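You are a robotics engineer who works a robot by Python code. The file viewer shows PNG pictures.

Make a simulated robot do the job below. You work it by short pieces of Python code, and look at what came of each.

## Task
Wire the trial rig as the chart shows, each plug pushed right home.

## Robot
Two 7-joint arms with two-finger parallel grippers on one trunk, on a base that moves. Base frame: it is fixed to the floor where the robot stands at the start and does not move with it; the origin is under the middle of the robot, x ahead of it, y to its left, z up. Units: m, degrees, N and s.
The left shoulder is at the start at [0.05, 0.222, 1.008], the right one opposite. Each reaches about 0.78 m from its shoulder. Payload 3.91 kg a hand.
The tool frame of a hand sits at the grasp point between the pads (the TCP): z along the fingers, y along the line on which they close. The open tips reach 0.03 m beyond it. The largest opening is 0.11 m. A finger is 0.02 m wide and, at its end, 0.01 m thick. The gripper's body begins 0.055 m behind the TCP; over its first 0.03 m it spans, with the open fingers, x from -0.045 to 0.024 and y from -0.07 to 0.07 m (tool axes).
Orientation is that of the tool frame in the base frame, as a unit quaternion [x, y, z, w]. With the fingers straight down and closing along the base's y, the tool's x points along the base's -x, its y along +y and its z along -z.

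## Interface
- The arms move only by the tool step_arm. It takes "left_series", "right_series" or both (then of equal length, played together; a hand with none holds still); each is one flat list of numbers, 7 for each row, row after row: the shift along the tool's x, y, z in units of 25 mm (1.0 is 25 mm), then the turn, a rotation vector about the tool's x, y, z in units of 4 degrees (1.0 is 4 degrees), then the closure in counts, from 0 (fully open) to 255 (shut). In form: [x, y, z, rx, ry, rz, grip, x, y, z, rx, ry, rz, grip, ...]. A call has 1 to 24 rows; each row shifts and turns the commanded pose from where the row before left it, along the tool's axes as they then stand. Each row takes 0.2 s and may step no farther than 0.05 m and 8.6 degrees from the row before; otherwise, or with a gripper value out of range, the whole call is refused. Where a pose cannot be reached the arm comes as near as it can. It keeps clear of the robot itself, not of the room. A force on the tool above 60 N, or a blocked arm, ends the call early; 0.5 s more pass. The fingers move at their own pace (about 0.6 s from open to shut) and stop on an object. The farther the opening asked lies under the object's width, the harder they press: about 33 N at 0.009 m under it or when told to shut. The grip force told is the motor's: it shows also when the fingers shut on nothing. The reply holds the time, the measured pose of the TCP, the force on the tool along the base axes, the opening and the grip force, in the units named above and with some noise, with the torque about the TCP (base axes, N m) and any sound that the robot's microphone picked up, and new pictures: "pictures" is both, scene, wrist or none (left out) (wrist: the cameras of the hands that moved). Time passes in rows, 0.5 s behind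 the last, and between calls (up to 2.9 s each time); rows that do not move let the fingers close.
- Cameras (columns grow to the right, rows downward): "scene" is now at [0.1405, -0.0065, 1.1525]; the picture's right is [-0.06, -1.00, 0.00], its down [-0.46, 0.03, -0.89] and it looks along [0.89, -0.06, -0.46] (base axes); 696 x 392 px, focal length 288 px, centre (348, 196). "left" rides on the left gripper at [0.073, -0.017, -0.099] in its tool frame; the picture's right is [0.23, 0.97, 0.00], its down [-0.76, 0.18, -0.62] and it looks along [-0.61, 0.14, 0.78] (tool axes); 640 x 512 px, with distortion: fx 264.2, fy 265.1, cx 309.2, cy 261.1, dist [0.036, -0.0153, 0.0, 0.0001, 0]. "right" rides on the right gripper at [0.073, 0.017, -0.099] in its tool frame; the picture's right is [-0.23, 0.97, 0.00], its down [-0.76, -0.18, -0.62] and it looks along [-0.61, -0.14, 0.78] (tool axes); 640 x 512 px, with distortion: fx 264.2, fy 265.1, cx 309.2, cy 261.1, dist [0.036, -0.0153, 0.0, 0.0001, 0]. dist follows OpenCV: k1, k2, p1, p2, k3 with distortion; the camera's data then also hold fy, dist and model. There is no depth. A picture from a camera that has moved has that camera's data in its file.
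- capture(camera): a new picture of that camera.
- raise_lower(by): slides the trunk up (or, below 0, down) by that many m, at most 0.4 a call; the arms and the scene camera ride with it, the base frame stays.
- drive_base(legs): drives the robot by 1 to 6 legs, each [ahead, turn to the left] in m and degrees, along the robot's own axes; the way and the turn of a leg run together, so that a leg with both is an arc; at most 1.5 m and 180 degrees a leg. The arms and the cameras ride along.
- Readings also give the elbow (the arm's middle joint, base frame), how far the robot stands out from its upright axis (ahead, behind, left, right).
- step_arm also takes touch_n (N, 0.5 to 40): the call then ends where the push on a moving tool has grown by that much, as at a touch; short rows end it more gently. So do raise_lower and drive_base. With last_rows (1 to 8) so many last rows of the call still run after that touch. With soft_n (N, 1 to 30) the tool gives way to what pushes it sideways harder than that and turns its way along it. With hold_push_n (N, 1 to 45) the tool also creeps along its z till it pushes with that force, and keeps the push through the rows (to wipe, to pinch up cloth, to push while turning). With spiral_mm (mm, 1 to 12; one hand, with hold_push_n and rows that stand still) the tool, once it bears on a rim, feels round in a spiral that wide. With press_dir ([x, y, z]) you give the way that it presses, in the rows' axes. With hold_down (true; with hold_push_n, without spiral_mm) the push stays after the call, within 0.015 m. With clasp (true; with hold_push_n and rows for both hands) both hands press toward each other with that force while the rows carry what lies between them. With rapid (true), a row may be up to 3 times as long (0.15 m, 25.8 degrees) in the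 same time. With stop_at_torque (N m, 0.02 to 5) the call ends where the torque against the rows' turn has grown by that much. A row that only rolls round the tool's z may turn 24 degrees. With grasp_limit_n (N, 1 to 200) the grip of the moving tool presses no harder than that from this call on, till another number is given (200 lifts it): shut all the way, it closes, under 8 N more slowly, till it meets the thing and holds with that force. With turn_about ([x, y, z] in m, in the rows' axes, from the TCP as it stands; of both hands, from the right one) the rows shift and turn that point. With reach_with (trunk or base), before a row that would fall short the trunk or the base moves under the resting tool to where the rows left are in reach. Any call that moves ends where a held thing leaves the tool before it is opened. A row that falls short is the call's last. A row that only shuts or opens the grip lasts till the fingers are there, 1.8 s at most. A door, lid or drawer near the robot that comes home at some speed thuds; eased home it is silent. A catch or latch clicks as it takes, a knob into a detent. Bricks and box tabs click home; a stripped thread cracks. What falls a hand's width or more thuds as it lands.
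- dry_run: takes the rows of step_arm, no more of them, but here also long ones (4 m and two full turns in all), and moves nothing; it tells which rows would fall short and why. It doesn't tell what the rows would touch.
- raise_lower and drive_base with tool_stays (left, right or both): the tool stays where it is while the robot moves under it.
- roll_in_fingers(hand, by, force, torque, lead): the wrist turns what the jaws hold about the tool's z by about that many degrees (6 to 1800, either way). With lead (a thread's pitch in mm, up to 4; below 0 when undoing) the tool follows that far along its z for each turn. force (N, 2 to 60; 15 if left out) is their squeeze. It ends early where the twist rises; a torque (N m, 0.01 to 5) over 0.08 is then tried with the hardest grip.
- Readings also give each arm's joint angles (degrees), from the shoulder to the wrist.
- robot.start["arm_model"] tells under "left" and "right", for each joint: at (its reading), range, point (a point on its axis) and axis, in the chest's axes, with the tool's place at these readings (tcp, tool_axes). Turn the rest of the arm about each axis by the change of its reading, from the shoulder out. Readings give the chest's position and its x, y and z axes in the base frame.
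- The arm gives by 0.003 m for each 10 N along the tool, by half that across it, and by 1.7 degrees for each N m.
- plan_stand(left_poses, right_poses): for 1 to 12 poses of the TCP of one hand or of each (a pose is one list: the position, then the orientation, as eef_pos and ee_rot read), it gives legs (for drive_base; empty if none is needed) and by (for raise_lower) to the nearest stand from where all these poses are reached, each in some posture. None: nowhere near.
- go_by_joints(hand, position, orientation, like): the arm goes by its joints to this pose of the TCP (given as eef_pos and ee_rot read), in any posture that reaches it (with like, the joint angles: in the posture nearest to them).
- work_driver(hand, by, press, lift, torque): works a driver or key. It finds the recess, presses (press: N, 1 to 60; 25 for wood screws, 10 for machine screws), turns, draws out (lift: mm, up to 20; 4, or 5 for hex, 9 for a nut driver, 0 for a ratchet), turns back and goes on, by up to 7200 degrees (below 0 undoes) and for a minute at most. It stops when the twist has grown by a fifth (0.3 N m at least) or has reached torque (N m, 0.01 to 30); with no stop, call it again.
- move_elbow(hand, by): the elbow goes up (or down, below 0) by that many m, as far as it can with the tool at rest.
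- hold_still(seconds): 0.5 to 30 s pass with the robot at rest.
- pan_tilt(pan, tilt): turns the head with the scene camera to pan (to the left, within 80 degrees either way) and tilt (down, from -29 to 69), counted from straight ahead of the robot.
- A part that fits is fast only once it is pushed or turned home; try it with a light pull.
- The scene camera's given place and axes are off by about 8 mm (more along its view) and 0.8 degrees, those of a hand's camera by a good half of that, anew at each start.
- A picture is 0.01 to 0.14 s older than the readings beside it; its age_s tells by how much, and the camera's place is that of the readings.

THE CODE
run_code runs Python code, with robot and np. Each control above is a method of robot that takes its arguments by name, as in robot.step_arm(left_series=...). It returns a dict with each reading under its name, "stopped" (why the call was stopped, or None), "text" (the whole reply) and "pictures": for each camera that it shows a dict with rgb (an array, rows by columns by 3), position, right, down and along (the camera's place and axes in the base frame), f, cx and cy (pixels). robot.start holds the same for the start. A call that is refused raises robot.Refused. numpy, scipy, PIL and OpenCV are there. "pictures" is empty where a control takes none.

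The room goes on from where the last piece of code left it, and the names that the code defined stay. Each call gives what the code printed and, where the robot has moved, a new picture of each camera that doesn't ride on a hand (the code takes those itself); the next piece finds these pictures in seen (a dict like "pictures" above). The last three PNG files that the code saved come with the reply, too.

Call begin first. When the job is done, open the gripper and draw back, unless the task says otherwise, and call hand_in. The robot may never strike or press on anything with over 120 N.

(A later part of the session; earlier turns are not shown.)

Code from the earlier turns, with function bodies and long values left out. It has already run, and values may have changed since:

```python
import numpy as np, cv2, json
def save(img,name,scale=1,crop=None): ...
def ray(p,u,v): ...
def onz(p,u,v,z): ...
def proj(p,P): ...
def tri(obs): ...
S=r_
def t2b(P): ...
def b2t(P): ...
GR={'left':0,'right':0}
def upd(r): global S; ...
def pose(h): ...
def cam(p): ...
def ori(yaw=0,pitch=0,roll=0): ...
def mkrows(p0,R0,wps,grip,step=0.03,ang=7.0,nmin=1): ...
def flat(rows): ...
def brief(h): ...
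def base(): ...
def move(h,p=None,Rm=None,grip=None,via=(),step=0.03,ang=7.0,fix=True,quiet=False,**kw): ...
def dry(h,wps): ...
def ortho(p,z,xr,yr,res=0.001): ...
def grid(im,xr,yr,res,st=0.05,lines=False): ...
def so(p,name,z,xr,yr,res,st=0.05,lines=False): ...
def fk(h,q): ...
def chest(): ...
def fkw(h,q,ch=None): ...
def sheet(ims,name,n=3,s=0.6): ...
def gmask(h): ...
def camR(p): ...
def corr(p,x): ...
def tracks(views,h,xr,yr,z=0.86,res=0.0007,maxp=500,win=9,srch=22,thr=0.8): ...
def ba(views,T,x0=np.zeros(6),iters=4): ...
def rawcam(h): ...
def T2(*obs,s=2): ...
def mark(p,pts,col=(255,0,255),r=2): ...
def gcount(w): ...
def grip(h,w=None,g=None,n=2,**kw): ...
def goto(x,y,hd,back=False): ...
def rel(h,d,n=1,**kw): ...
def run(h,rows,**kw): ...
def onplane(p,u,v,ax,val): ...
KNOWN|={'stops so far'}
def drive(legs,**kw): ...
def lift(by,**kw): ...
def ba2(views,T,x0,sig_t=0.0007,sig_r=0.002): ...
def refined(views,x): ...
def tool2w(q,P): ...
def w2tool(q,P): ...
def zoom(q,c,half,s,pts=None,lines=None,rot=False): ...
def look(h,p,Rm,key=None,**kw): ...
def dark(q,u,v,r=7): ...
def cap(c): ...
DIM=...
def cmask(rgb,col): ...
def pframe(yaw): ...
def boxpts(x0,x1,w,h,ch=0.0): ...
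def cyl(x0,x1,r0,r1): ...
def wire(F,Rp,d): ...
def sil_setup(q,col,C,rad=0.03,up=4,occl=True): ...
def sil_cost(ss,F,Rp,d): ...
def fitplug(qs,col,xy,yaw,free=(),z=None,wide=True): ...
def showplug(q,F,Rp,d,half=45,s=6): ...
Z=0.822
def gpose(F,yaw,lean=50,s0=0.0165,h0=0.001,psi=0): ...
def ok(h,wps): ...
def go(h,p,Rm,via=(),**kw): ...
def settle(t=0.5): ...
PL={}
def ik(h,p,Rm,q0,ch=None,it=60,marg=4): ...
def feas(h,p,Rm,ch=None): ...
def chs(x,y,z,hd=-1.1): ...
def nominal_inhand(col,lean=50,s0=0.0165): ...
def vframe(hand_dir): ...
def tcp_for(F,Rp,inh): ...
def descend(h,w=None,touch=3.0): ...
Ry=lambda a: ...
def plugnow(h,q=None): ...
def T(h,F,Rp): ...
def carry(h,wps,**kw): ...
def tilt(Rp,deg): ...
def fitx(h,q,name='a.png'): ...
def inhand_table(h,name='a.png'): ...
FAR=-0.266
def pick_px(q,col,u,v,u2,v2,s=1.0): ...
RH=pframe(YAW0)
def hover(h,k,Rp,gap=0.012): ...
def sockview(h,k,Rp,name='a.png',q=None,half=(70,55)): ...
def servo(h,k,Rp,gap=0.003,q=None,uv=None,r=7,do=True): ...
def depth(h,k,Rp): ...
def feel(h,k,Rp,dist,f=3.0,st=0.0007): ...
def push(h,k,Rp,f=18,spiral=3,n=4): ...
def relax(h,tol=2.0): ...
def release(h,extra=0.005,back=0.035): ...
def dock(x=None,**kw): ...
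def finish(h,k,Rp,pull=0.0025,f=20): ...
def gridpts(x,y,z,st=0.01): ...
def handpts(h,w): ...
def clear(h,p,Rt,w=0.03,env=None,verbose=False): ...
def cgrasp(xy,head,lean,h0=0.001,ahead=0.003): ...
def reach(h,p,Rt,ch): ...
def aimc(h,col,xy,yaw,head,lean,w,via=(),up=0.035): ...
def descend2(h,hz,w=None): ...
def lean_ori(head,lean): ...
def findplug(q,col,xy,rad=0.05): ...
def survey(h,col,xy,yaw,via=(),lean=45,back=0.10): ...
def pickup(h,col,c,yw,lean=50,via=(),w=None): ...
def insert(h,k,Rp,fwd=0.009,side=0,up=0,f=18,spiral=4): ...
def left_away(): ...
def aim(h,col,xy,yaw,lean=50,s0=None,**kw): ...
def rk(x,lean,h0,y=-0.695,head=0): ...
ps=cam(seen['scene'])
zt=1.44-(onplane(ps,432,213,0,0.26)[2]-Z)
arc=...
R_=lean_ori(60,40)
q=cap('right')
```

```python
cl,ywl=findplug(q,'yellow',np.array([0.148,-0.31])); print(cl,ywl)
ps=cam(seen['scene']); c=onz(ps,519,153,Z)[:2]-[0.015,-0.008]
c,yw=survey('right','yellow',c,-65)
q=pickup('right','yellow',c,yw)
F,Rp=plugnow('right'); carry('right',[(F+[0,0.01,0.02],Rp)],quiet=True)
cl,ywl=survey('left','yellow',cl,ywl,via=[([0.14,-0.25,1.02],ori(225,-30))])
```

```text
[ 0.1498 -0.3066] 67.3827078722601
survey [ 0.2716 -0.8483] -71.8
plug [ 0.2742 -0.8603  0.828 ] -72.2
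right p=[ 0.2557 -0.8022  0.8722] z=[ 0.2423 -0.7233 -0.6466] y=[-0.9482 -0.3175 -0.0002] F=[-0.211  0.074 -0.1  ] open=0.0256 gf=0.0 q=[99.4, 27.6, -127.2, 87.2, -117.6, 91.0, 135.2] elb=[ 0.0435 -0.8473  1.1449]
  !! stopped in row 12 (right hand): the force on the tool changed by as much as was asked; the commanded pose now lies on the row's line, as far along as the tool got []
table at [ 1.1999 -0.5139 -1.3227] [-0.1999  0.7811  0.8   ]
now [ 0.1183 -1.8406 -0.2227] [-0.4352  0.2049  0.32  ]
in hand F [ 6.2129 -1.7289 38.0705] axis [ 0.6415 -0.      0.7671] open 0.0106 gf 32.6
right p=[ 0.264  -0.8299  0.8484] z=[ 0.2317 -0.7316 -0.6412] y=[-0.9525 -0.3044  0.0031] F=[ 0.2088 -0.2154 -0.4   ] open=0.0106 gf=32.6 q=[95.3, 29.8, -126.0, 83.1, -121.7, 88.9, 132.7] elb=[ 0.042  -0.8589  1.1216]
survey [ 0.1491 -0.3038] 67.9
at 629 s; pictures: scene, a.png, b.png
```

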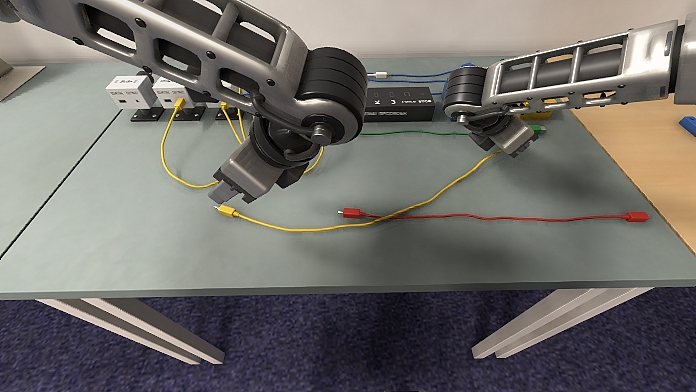

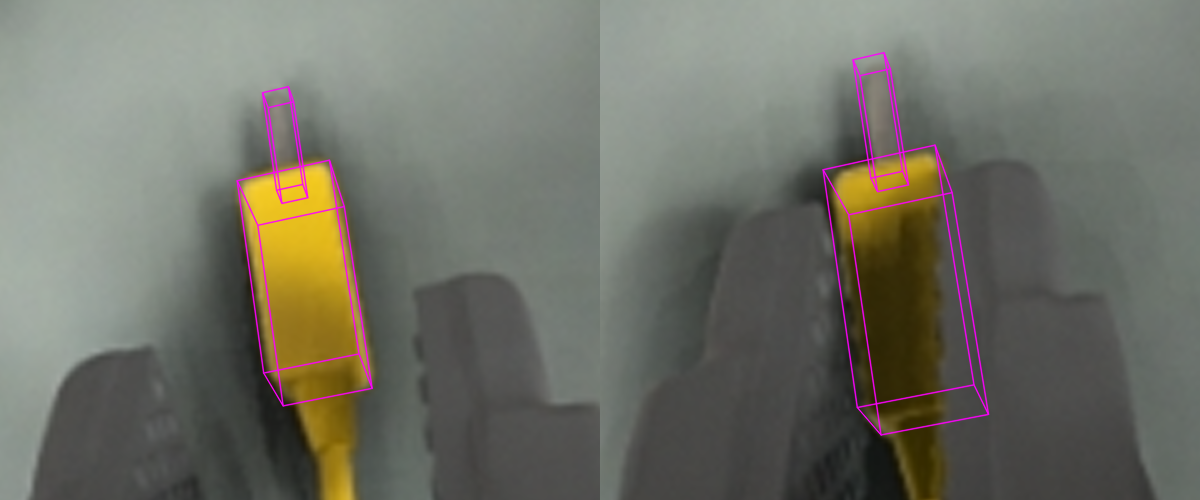

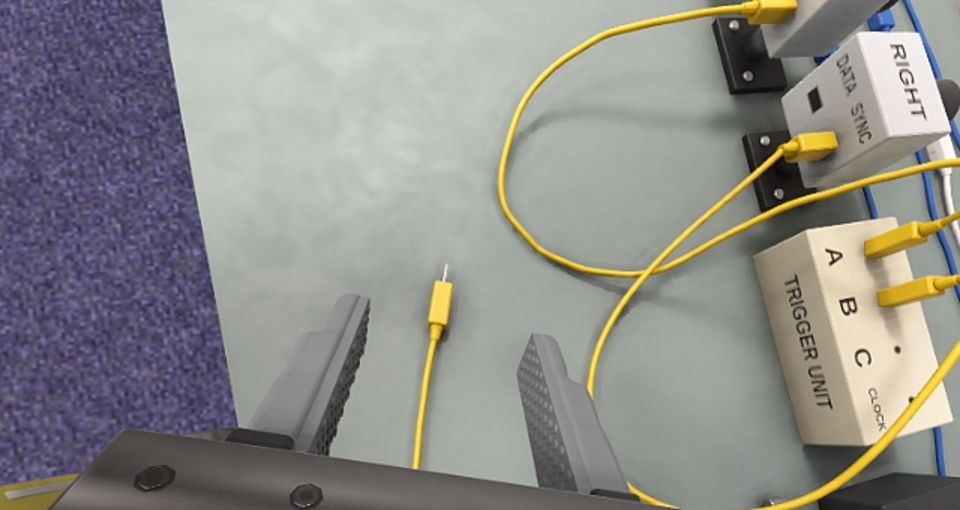

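```python
q=pickup('left','yellow',cl,ywl)
def both(wl,wr,step=0.02,ang=5):
    pl,Rl=pose('left'); pr,Rr_=pose('right'); L_=[];R_=[]
    tl=[T('left',*w) for w in wl]; tr=[T('right',*w) for w in wr]
    if not(ok('left',tl) and ok('right',tr)): raise RuntimeError('not in reach')
    for a,b in zip(tl,tr):
        n=max(len(mkrows(pl,Rl,[a],0,step,ang)),len(mkrows(pr,Rr_,[b],0,step,ang)))
        L_+=mkrows(pl,Rl,[a],GR['left'],step,ang,n); R_+=mkrows(pr,Rr_,[b],GR['right'],step,ang,n); pl,Rl=a; pr,Rr_=b
    for i in range(0,len(L_),24):
        r=upd(robot.step_arm(left_series=flat(L_[i:i+24]),right_series=flat(R_[i:i+24])))
        extra=[x for x in r['text'].split('\n') if x.split(':')[0] not in KNOWN]
        if extra: print('  !!',extra)
        if r['stopped']: raise RuntimeError('stopped')
    print(brief('left')); print(brief('right'))
F,Rp=plugnow('left')
both([(F+[0,0,0.04],Rp),([0.20,-0.15,0.89],pframe(40)),([0.30,-0.075,0.885],pframe(10))],
     [([0.25,-0.80,0.86],tilt(pframe(-70),8)),([0.22,-0.62,0.87],tilt(pframe(-55),10)),([0.23,-0.49,0.885],tilt(pframe(-45),15))])
carry('left',[hover('left','LS',RH)],fix=True)
q=sockview('left','LS',RH,'b.png'); e=servo('left','LS',RH,0.012,q=q,do=False); depth('left','LS',RH)
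```

```text
plug [ 0.1548 -0.2926  0.828 ] 67.9
left p=[ 0.1307 -0.3458  0.8712] z=[ 0.2887  0.7074 -0.6452] y=[ 0.9253 -0.3793 -0.0017] F=[0.074 0.211 0.2  ] open=0.0257 gf=0.0 q=[104.5, 8.2, -128.5, 108.7, -99.3, 99.8, 166.6] elb=[ 0.0772 -0.2557  1.1705]
  !! stopped in row 12 (left hand): the force on the tool changed by as much as was asked; the commanded pose now lies on the row's line, as far along as the tool got []
table at [-0.1389  1.3617 -1.3227] [0.8529 0.2695 1.    ]
now [ 0.3682  2.1316 -2.1227] [ 0.099  -0.0016  0.09  ]
in hand F [ 5.8624  0.7053 38.4596] axis [ 0.6449 -0.      0.7643] open 0.0108 gf 33.2
left p=[ 0.1424 -0.3218  0.8469] z=[ 0.2859  0.7076 -0.6461] y=[ 0.9265 -0.3763 -0.0021] F=[-0.3546 -0.0651  0.5   ] open=0.0108 gf=33.2 q=[102.4, 11.0, -131.9, 107.5, -103.8, 96.8, 165.3] elb=[ 0.0806 -0.2381  1.1569]
DRY: right hand would fall short: row 3 (row 3: the arm would meet the other arm; short by 0.075 m and 7.0 degrees; the last pose is in reach with the trunk moved by -0.05 m; with reach_with the robot looks for a place from which the rows are in reach)
Traceback (most recent call last):
  File "code92", line 17, in <module>
    both([(F+[0,0,0.04],Rp),([0.20,-0.15,0.89],pframe(40)),([0.30,-0.075,0.885],pframe(10))],
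    ~~~~^^^^^^^^^^^^^^^^^^^^^^^^^^^^^^^^^^^^^^^^^^^^^^^^^^^^^^^^^^^^^^^^^^^^^^^^^^^^^^^^^^^^^
  File "code92", line 6, in both
    if not(ok('left',tl) and ok('right',tr)): raise RuntimeError('not in reach')
                                              ^^^^^^^^^^^^^^^^^^^^^^^^^^^^^^^^^^
RuntimeError: not in reach
at 639 s; pictures: scene, a.png
```

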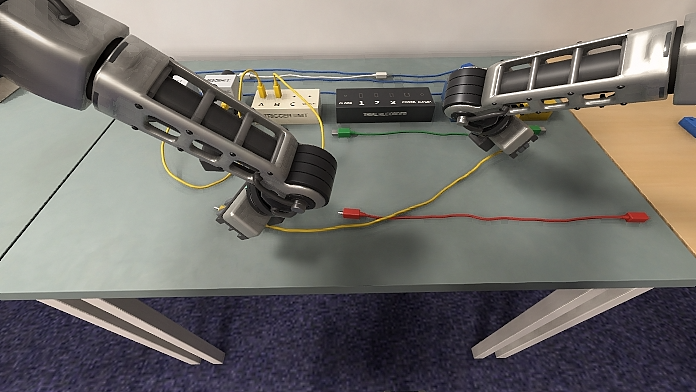

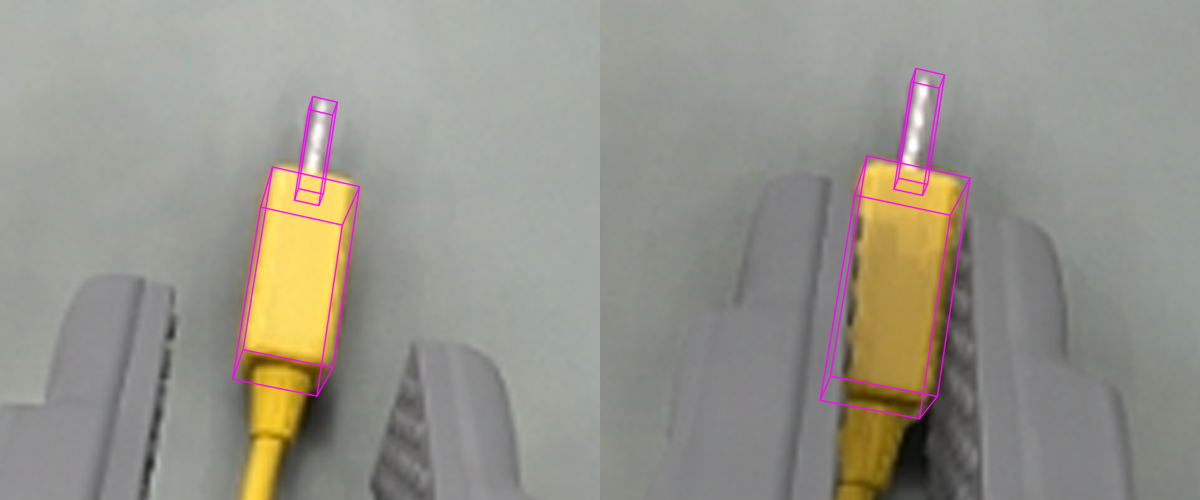

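```python
both([(F+[0,0,0.04],Rp),([0.20,-0.15,0.89],pframe(40))],
     [([0.25,-0.80,0.86],tilt(pframe(-70),8)),([0.22,-0.62,0.87],tilt(pframe(-55),10))])
both([([0.30,-0.075,0.885],pframe(10))],[([0.23,-0.49,0.885],tilt(pframe(-45),15))])
carry('left',[hover('left','LS',RH)],fix=True,touch_n=4)
q=sockview('left','LS',RH,'b.png'); e=servo('left','LS',RH,0.012,q=q,do=False); depth('left','LS',RH)
```

```text
left p=[ 0.174  -0.1715  0.9118] z=[ 0.5881  0.4931 -0.6411] y=[ 0.6449 -0.7643  0.0037] F=[-0.3679 -0.9136 -0.4   ] open=0.0108 gf=33.5 q=[107.1, 60.9, -127.4, 129.3, -144.8, 88.7, 119.0] elb=[-0.0521 -0.026   1.1434]
right p=[ 0.2029 -0.5964  0.8945] z=[ 0.3712 -0.5246 -0.7661] y=[-0.817  -0.5766 -0.0011] F=[ 0.2695 -0.8529  0.6   ] open=0.0106 gf=33.1 q=[98.2, 9.9, -112.9, 94.8, -110.3, 98.0, 139.1] elb=[ 0.0731 -0.7574  1.1476]
left p=[ 0.2661 -0.0791  0.9044] z=[ 0.7502  0.1277 -0.6488] y=[ 0.169  -0.9856  0.0014] F=[ 0.2828 -0.0044  0.6   ] open=0.0108 gf=33.0 q=[104.8, 77.1, -123.0, 105.2, -139.8, 39.2, 68.0] elb=[-0.1214  0.0113  1.1203]
right p=[ 0.2098 -0.4712  0.9108] z=[ 0.406  -0.4129 -0.8153] y=[-0.7088 -0.7054  0.0043] F=[ 0.2021 -0.6396  0.2   ] open=0.0106 gf=33.1 q=[96.6, -7.9, -106.5, 76.5, -107.1, 96.6, 128.0] elb=[ 0.0676 -0.664   1.1421]
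left p=[ 0.3531 -0.0688  0.8941] z=[ 0.7631 -0.0099 -0.6462] y=[-0.0149 -0.9999 -0.0022] F=[0.496  0.0629 0.2   ] open=0.0108 gf=33.5 q=[97.3, 62.6, -120.3, 78.1, -110.9, 21.0, 36.5] elb=[-0.0562 -0.0216  1.1262]
hole-map [ 0.     -0.2359 -3.26  ]  shift(axis,side,up) [ 1.3443 -0.1923 -3.6266]  tilt [0.2 0.  0.3]
tip rel socket [-11.8   0.3   0.2] force [ 0.1 -0.2 -0.2] M [ 0.    0.   -0.01] open 0.0108
at 649 s; pictures: scene, b.png
```

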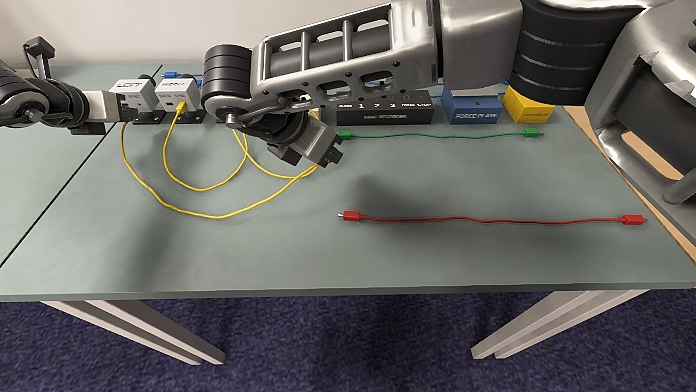

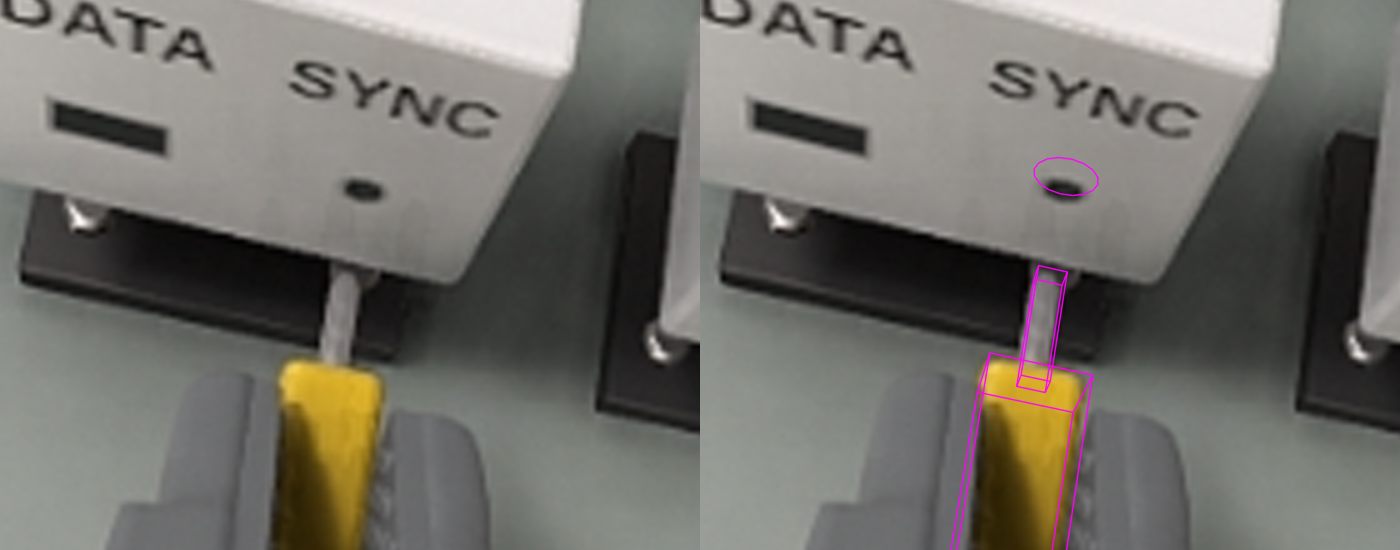

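```python
snap,d=insert('left','LS',RH)
if snap and d>0.0115:
    q=finish('left','LS',RH); save(zoom(q,(310,180),(130,110),3),'b.png'); left_away()
```

```text
tip rel socket [-3.2  0.7  0.6] force [-0.2  0.2 -0.2] M [0.02 0.02 0.  ] open 0.0108
  !! stopped in row 4 (left hand): it sank and bears again, or is held from two sides; the commanded pose is now the measured one ['the left tool went since the first touch: [0.0039, 0.0056, 0.0008]', 'heard: snap']
stopped in row 4 (left hand): it sank and bears again, or is held from two sides; the commanded pose is now the measured one
tip rel socket [13.1 -0.3 -0.2] force [-7.3 -0.2  0.2] M [0.01 0.03 0.03] open 0.0108
tip rel socket [13.1 -0.3 -0.2] force [-4.6 -0.6  1.6] M [-0.01 -0.01  0.03] open 0.0108
tip rel socket [13.1 -0.3 -0.2] force [-4.6 -0.6  1.6] M [-0.01 -0.01  0.03] open 0.0108
pull: tip rel socket [13.1 -0.4 -0.2] force [2.4 0.1 1.8] M [ 0.05 -0.18  0.05] open 0.0108
tip rel socket [13.3 -0.3 -1. ] force [-17.4  -2.3   5.9] M [-0.06  0.11 -0.06] open 0.0108
press: tip rel socket [13.3 -0.3 -1. ] force [-19.6  -2.3   6. ] M [-0.08  0.16 -0.02] open 0.0108
relaxed [-4.3 -0.6  1.2]
open 0.0167 [-0.2 -0.4 -0.2]
at 683 s; pictures: scene, a.png, b.png
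```

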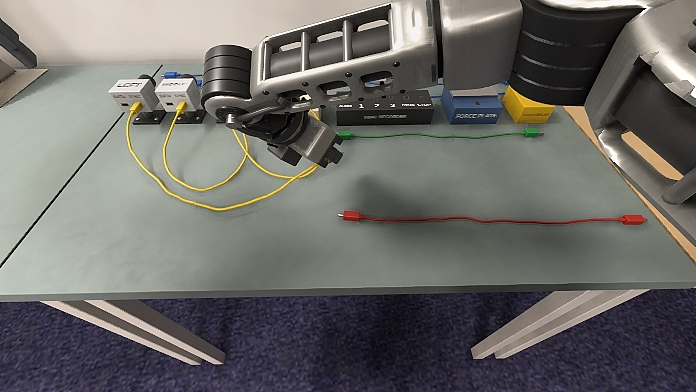

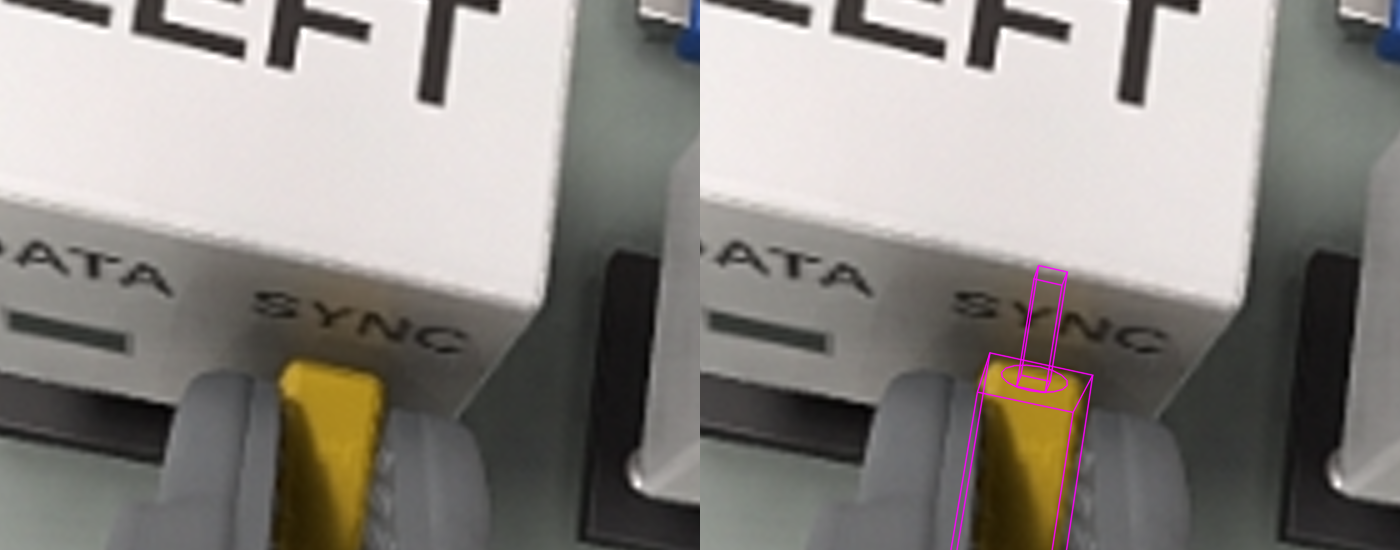

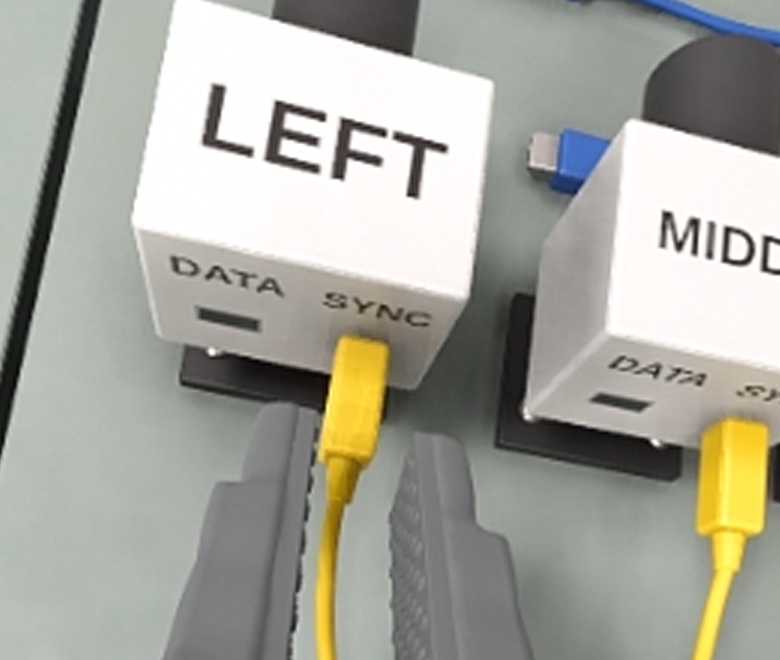

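```python
carry('right',[([0.27,-0.50,0.91],tilt(pframe(-35),35))],quiet=True)
dock(tool_stays='right')
ql=look('left',[0.42,-0.22,1.06],ori(250,5)); save(ql,'a.png',2,(0,0,640,340))
print(brief('left')); print(brief('right'))
```

```text
base [-0.1561 -0.497 ] -1.0 1.1165 dt 2.7 []
base [-0.1336 -0.5006] -1.2 1.1156 dt 1.2 []
left p=[ 0.4216 -0.2201  1.0599] z=[-0.0353 -0.0831 -0.9959] y=[ 0.9398 -0.3418 -0.0048] F=[ 0.5678  0.1325 -0.2   ] open=0.1099 gf=0.1 q=[112.9, 37.4, -106.6, 59.8, -68.1, 97.1, 92.6] elb=[ 0.1563 -0.1156  1.207 ]
right p=[ 0.2578 -0.491   0.9451] z=[ 0.2103 -0.1507 -0.966 ] y=[-0.5741 -0.8187  0.0027] F=[ 0.4331  0.559  -0.1   ] open=0.0106 gf=33.3 q=[97.8, 8.1, -95.3, 101.6, -95.1, 93.7, 126.9] elb=[ 0.2052 -0.7496  1.1549]
at 690 s; pictures: scene, a.png
```

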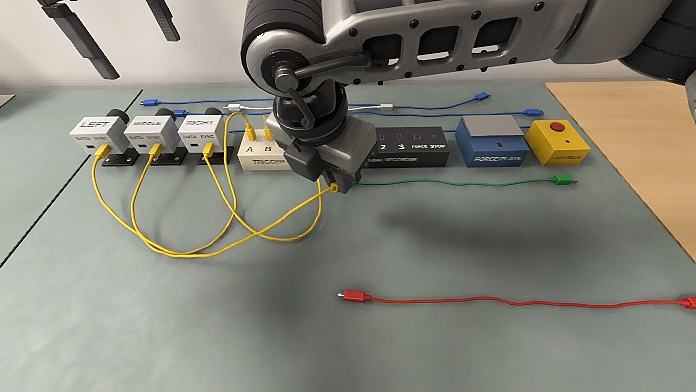

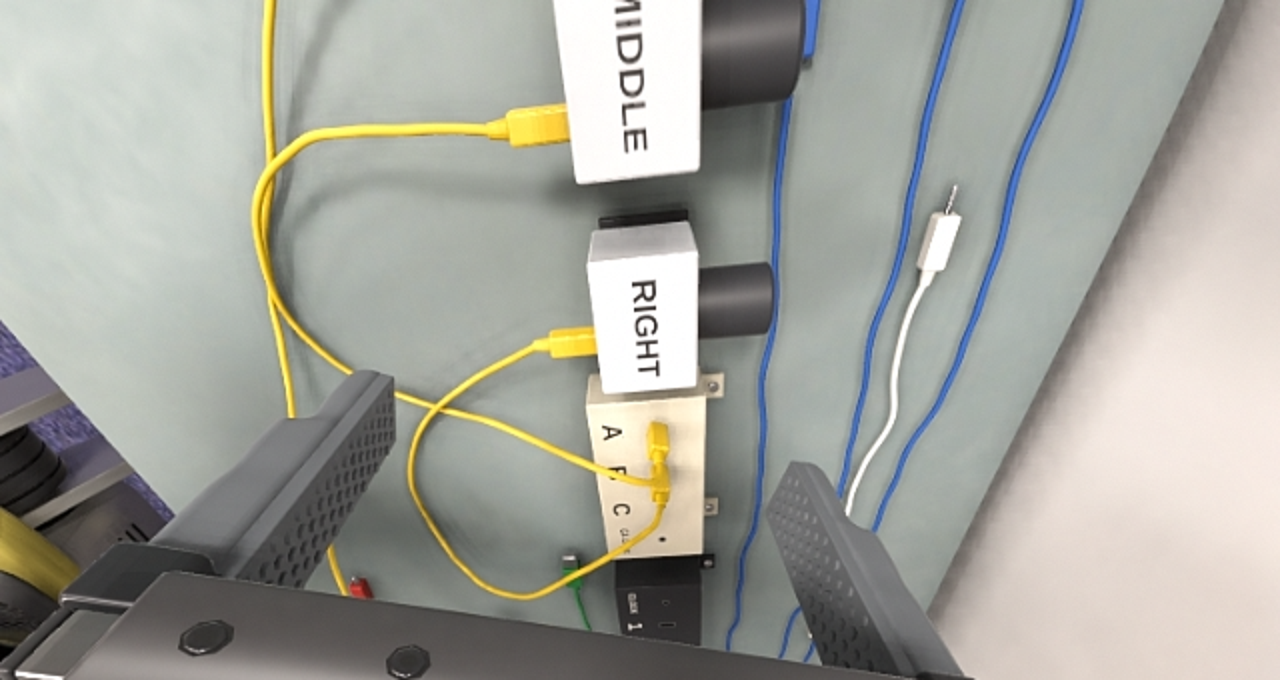

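```python
go('left',[0.33,-0.06,1.08],ori(215,-10),fix=False,quiet=True)
RV=vframe(-90)
carry('right',[([0.33,-0.485,0.925],tilt(pframe(-55),60)),([0.41,-0.455,0.915],RV),([0.435,-0.42,0.90],RV),hover('right','C',RV)],fix=True,touch_n=4,step=0.015)
q=sockview('right','C',RV); e=servo('right','C',RV,0.012,q=q,do=False); depth('right','C',RV)
```

```text
right p=[ 0.4336 -0.4156  0.9212] z=[ 0.0134  0.644  -0.7649] y=[-0.9999  0.0161 -0.004 ] F=[ 0.0496 -1.3444  0.2   ] open=0.0106 gf=32.7 q=[79.0, 2.1, -76.6, 47.4, -76.1, 65.2, 127.0] elb=[ 0.2044 -0.7197  1.0652]
hole-map [ 0.     -0.3777  0.317 ]  shift(axis,side,up) [0.0534 0.9887 1.7607]  tilt [-0.2  0.1  0.3]
tip rel socket [-11.8  -0.4  -1. ] force [ 0.3 -0.   0.2] M [-0.02  0.01 -0.  ] open 0.0106
at 703 s; pictures: scene, a.png
```

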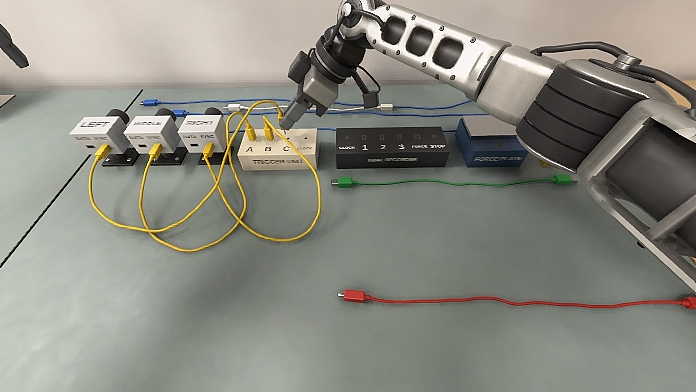

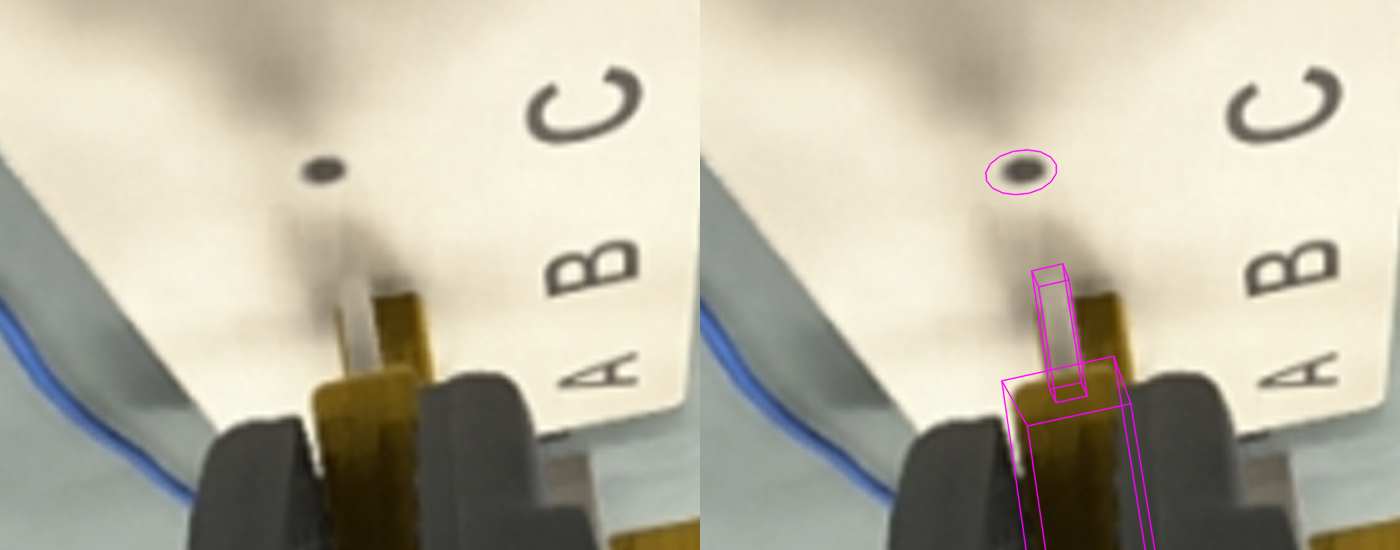

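```python
snap,d=insert('right','C',RV,side=0.0008,up=0.001)
if snap and d>0.0115:
    q=finish('right','C',RV); save(zoom(q,(310,180),(130,110),3),'b.png')
    p_,R_=pose('right'); go('right',p_+[0,-0.08,0.07],R_,fix=False,quiet=True,step=0.02)
```

```text
tip rel socket [-2.8  0.9 -0.6] force [0.3 0.1 0.2] M [ 0.   -0.04  0.02] open 0.0106
  !! stopped in row 4 (right hand): it sank and bears again, or is held from two sides; the commanded pose is now the measured one ['the right tool went since the first touch: [0.0038, -0.0023, -0.0142]', 'heard: snap']
stopped in row 4 (right hand): it sank and bears again, or is held from two sides; the commanded pose is now the measured one
tip rel socket [11.9  0.2  1.5] force [-7.3 -0.6  1.5] M [-0.02 -0.06 -0.09] open 0.0106
tip rel socket [12.   0.2  1.6] force [-2.4 -2.3  0.7] M [-0.04 -0.   -0.07] open 0.0106
tip rel socket [12.   0.2  1.6] force [-2.4 -2.3  0.7] M [-0.04 -0.   -0.07] open 0.0106
pull: tip rel socket [11.9  0.2  1.6] force [ 1.1 -4.5  0.1] M [-0.13 -0.1  -0.16] open 0.0106
tip rel socket [12.1  0.3  1.3] force [-16.1  -6.9   4.3] M [-0.17  0.15 -0.28] open 0.0106
press: tip rel socket [12.1  0.3  1.3] force [-20.3  -7.3   5.1] M [-0.17  0.11 -0.18] open 0.0106
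relaxed [-0.5  2.2  6. ]
open 0.0166 [0.4 0.1 0.3]
at 726 s; pictures: scene, a.png, b.png
```

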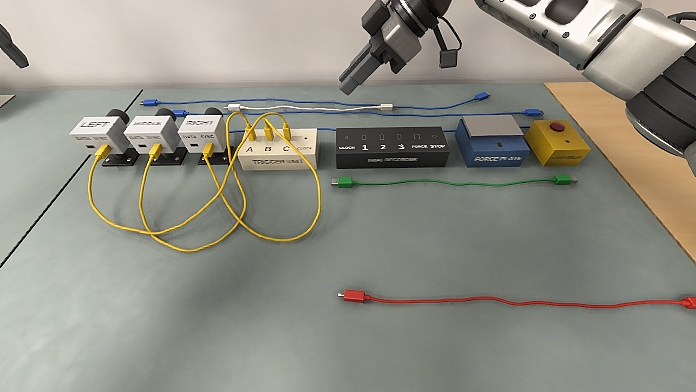

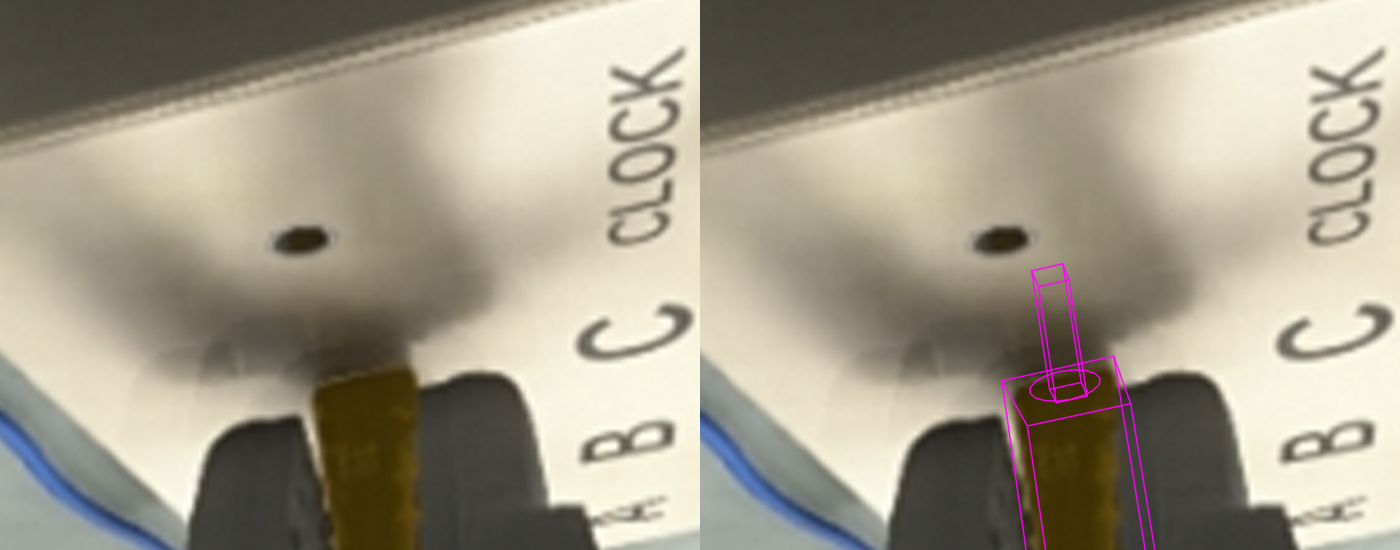

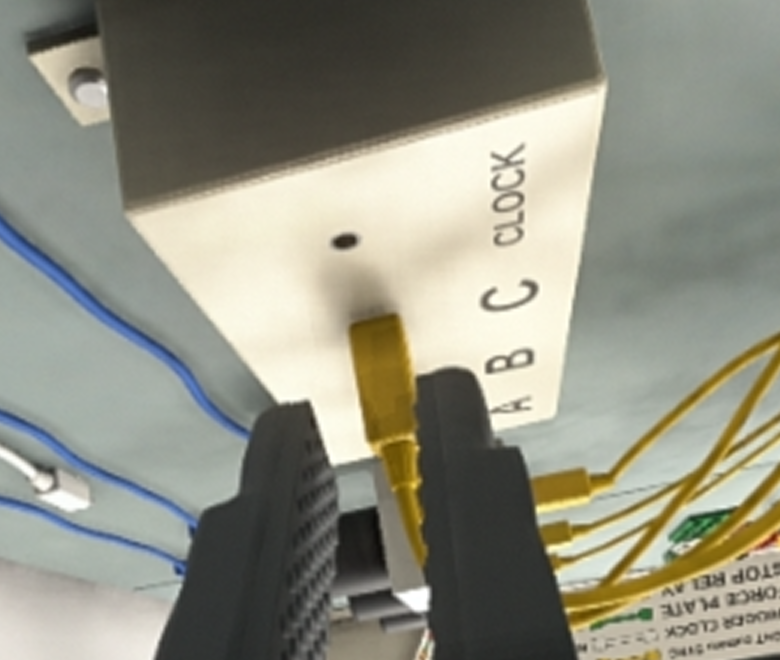

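```python
go('right',[0.36,-0.70,1.0],ori(-200,-10),fix=False,quiet=True)
dock(-0.22)
def shift_plug(h,col,xy,yaw,head,lean,dest,dhead,via=(),dvia=(),w=None):
    "carry grasp, then put down at dest"
    w=w or DIM[col]['W']+0.014
    aimc(h,col,xy,yaw,head,lean,w,via=via); descend2(h,0.0015)
    grip(h,0.0,n=4); print('held',S[h+'_opening']); p0,R0=pose(h)
    assert S[h+'_opening']>0.006
    p1,R1=gpose(np.r_[dest,Z],dhead,lean,s0=PL[h]['s0'],h0=0.0); p1[2]=p0[2]+0.0015
    up=np.array([0,0,0.015]); vs=[(p0+up,R0)]
    for d_,hd in dvia:
        a,b=gpose(np.r_[d_,Z],hd,lean,s0=PL[h]['s0'],h0=0.0); vs.append((a+up,b))
    go(h,p1,R1,via=vs+[(p1+up,R1)],fix=False,quiet=True,step=0.018,ang=5)
    grip(h,w+0.004,n=3); go(h,p1+[0,0,0.08],R1,fix=False,quiet=True)
shift_plug('right','green',(0.347,-0.505),89,89,20,(0.195,-0.555),92,via=[([0.33,-0.56,0.95],ori(-120,-15))])
```

```text
base [-0.2199 -0.4959] -1.2 1.1158 dt 1.3 []
right p=[ 0.3451 -0.5206  0.8889] z=[ 0.0054  0.3478 -0.9376] y=[ 0.9999 -0.0105  0.0018] F=[ 0.707  -0.0111  1.    ] open=0.0297 gf=0.1 q=[80.0, 11.4, -80.7, 55.9, -87.2, 76.7, -48.5] elb=[ 0.1182 -0.7646  1.0678]
centre [ 0.3472 -0.504 ] 87.7
at [0.6629 0.2255 2.7589] [-0.2431  0.2796 -0.14  ]
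held 0.0148
at 744 s; pictures: scene, a.png
```

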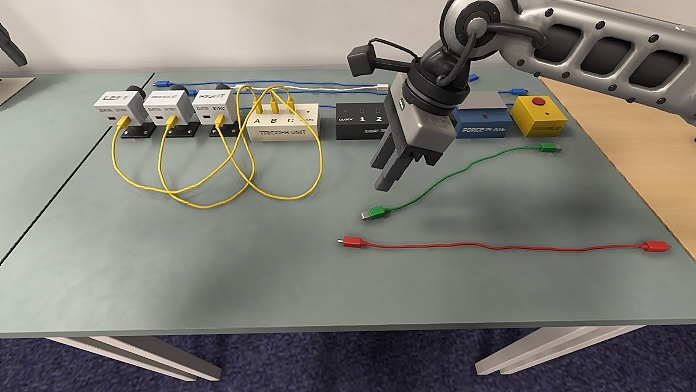

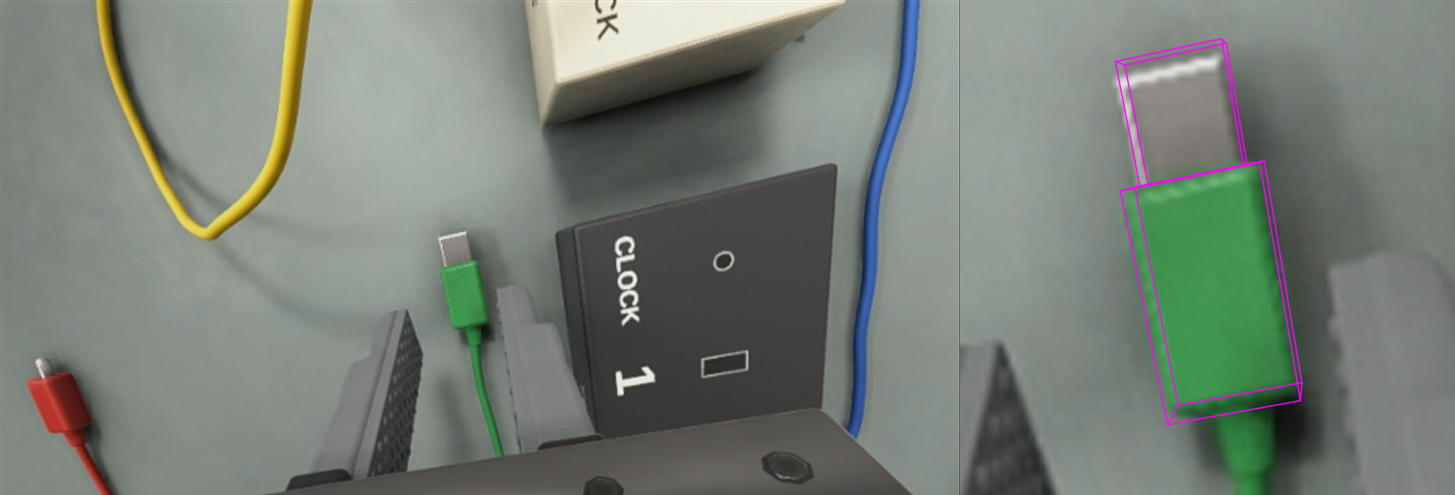

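```python
DIM['green'].update(W=.016,N=.012)
shift_plug('right','green',(0.337,-0.902),-90,-90,20,(0.185,-0.97),-97,via=[([0.26,-0.72,0.95],ori(-180,-15)),([0.30,-0.85,0.95],ori(-250,-15))])
```

```text
right p=[ 0.3354 -0.8853  0.8919] z=[-0.0013 -0.3462 -0.9381] y=[-1.      0.0073 -0.0013] F=[ 0.7004 -0.4353  0.5   ] open=0.0296 gf=0.0 q=[82.9, 41.0, -85.9, 63.6, -113.4, 94.5, 111.2] elb=[ 0.0586 -0.9053  1.0856]
centre [ 0.3388 -0.9149] -97.2
at [0.1537 0.8745 2.3589] [-0.3865 -0.291   0.3   ]
held 0.0148
at 763 s; pictures: scene, a.png
```

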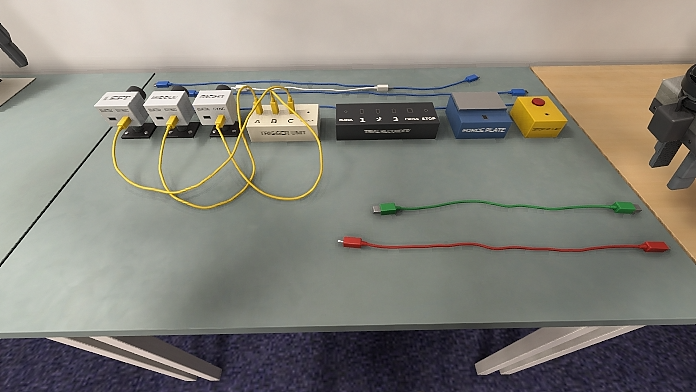

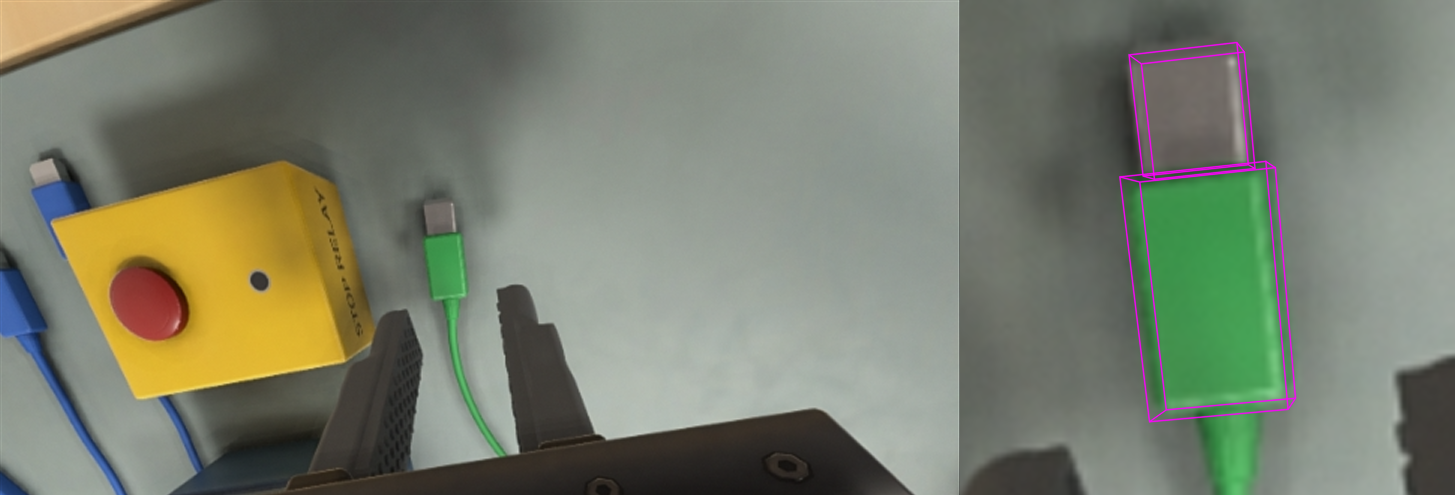

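```python
go('right',[0.28,-0.78,1.02],ori(-180,-20),fix=False,quiet=True)
dock()
for i in range(2):
    if lift((1.0-base()[2])/(2-i),tool_stays='both')['stopped']: break
p,Rt=cgrasp((0.584,-0.609),42,40,h0=0.003); print(reach('right',p,Rt,chest()),clear('right',p,Rt,0.033,verbose=True))
q=aimc('right','white',(0.584,-0.609),-93,42,40,0.033,via=[([0.48,-0.68,0.97],ori(-140,-35))])
```

```text
base [-0.1517 -0.5011] -1.1 1.1187 dt 1.3 []
base [-0.1328 -0.5004] -1.3 1.1177 dt 1.0 []
chest z 1.0621 [-0.1328 -0.5004] []
chest z 0.9987 [-0.1328 -0.5004] []
0.5711472205911505 [(0.0093, 'body', 'rec'), (0.0452, 'body', 'table'), (0.0581, 'wrist', 'rec')]
right p=[ 0.5565 -0.6359  0.8795] z=[ 0.4709  0.4349 -0.7675] y=[ 0.6742 -0.7386 -0.0048] F=[-0.2761  0.4287  0.3   ] open=0.0338 gf=0.0 q=[84.9, 18.8, -68.5, 44.6, -93.3, 63.0, -22.3] elb=[ 0.197  -0.8063  0.9777]
centre [ 0.5845 -0.6069] -94.1
at 775 s; pictures: scene, a.png
```

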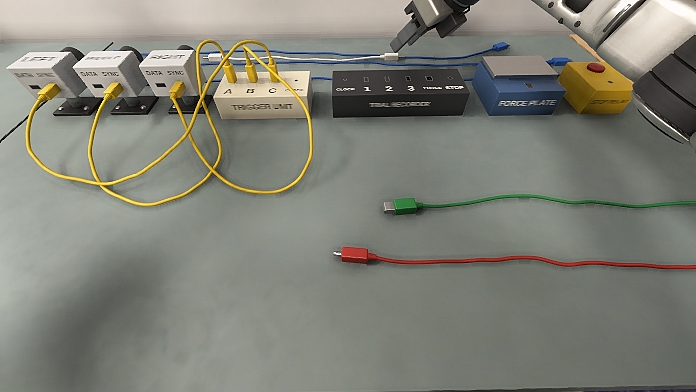

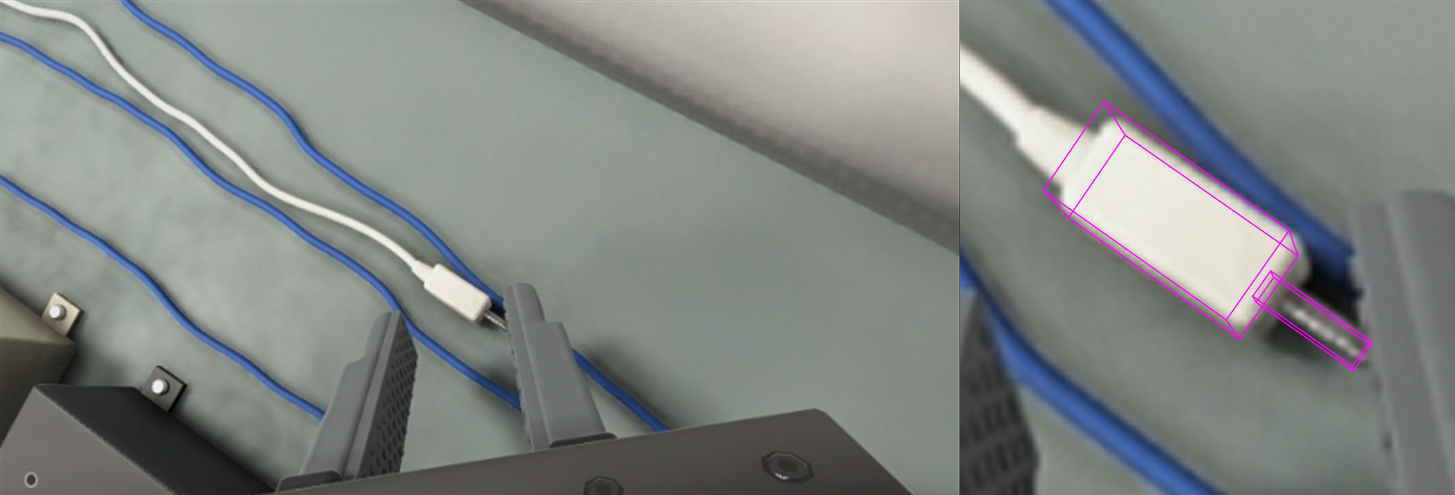

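```python
PL['right']['F'][:2]=[0.5843,-0.609]
descend2('right',0.003,w=0.033)
q0=cap('right')
grip('right',0.0,n=4); settle(); q=cap('right'); print(brief('right'))
p0,R0=pose('right'); go('right',p0+[-0.003,0,0.035],R0,fix=False,quiet=True,step=0.008); settle(); q2=cap('right')
save(np.hstack([zoom(x,(305,215),(60,65),4) for x in (q0,q,q2)]),'a.png')
```

```text
at [-0.5944 -1.1667  1.9738] [ 0.113  -0.4615  0.15  ]
right p=[ 0.5718 -0.6209  0.8537] z=[ 0.4804  0.4326 -0.7629] y=[ 0.6694 -0.7429  0.0003] F=[-0.9854  0.2984  1.7   ] open=0.011 gf=33.1 q=[83.8, 13.1, -68.4, 35.4, -92.9, 59.8, -27.1] elb=[ 0.2008 -0.778   0.9722]
at 785 s; pictures: scene, a.png
```

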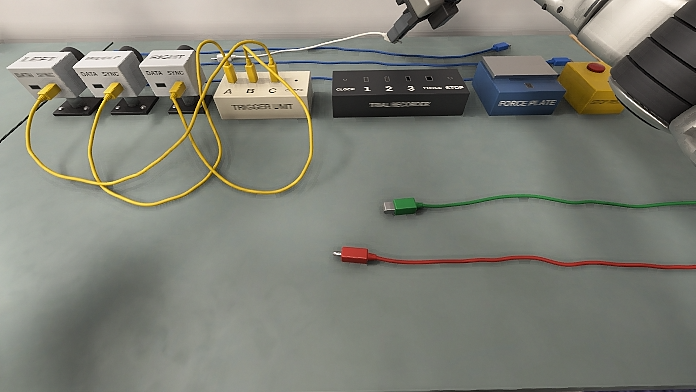

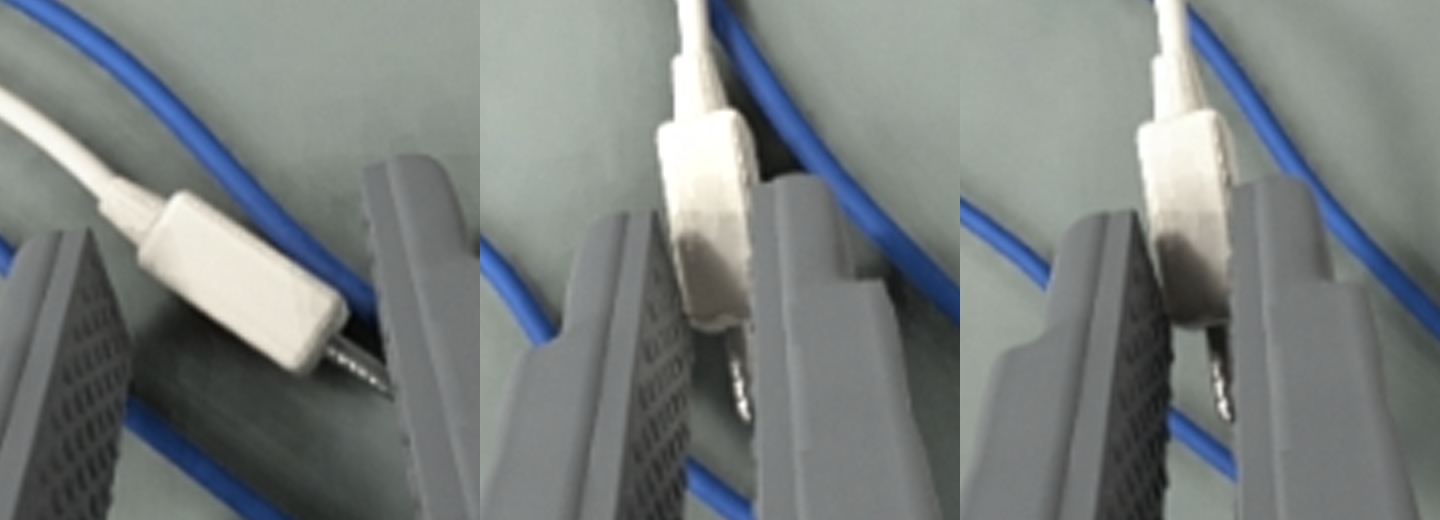

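```python
go('right',[0.55,-0.68,1.02],lean_ori(45,50),fix=False,quiet=True,step=0.015,ang=4)
lift(0.19)
go('right',[0.50,-0.69,1.28],lean_ori(55,55),fix=False,quiet=True,step=0.012,ang=3)
upd(robot.pan_tilt(pan=0,tilt=35)); settle(1.0); save(robot.capture(camera='scene')['pictures']['scene'],'a.png')
go('right',[0.25,-0.60,1.24],lean_ori(85,45),via=[([0.30,-0.66,1.28],lean_ori(75,50))],fix=False,step=0.010,ang=3)
upd(robot.pan_tilt(pan=0,tilt=45)); settle(2.0)
```

```text
chest z 1.1874 [-0.1327 -0.5005] []
right p=[ 0.2476 -0.6028  1.24  ] z=[ 0.0596  0.7099 -0.7018] y=[ 0.9969 -0.079   0.0047] F=[ 0.1392 -0.1436 -0.1   ] open=0.011 gf=33.2 q=[88.8, 46.9, -49.8, 108.3, -61.9, 84.0, -16.8] elb=[ 0.1209 -0.9321  1.196 ]
at 805 s; pictures: scene, a.png
```

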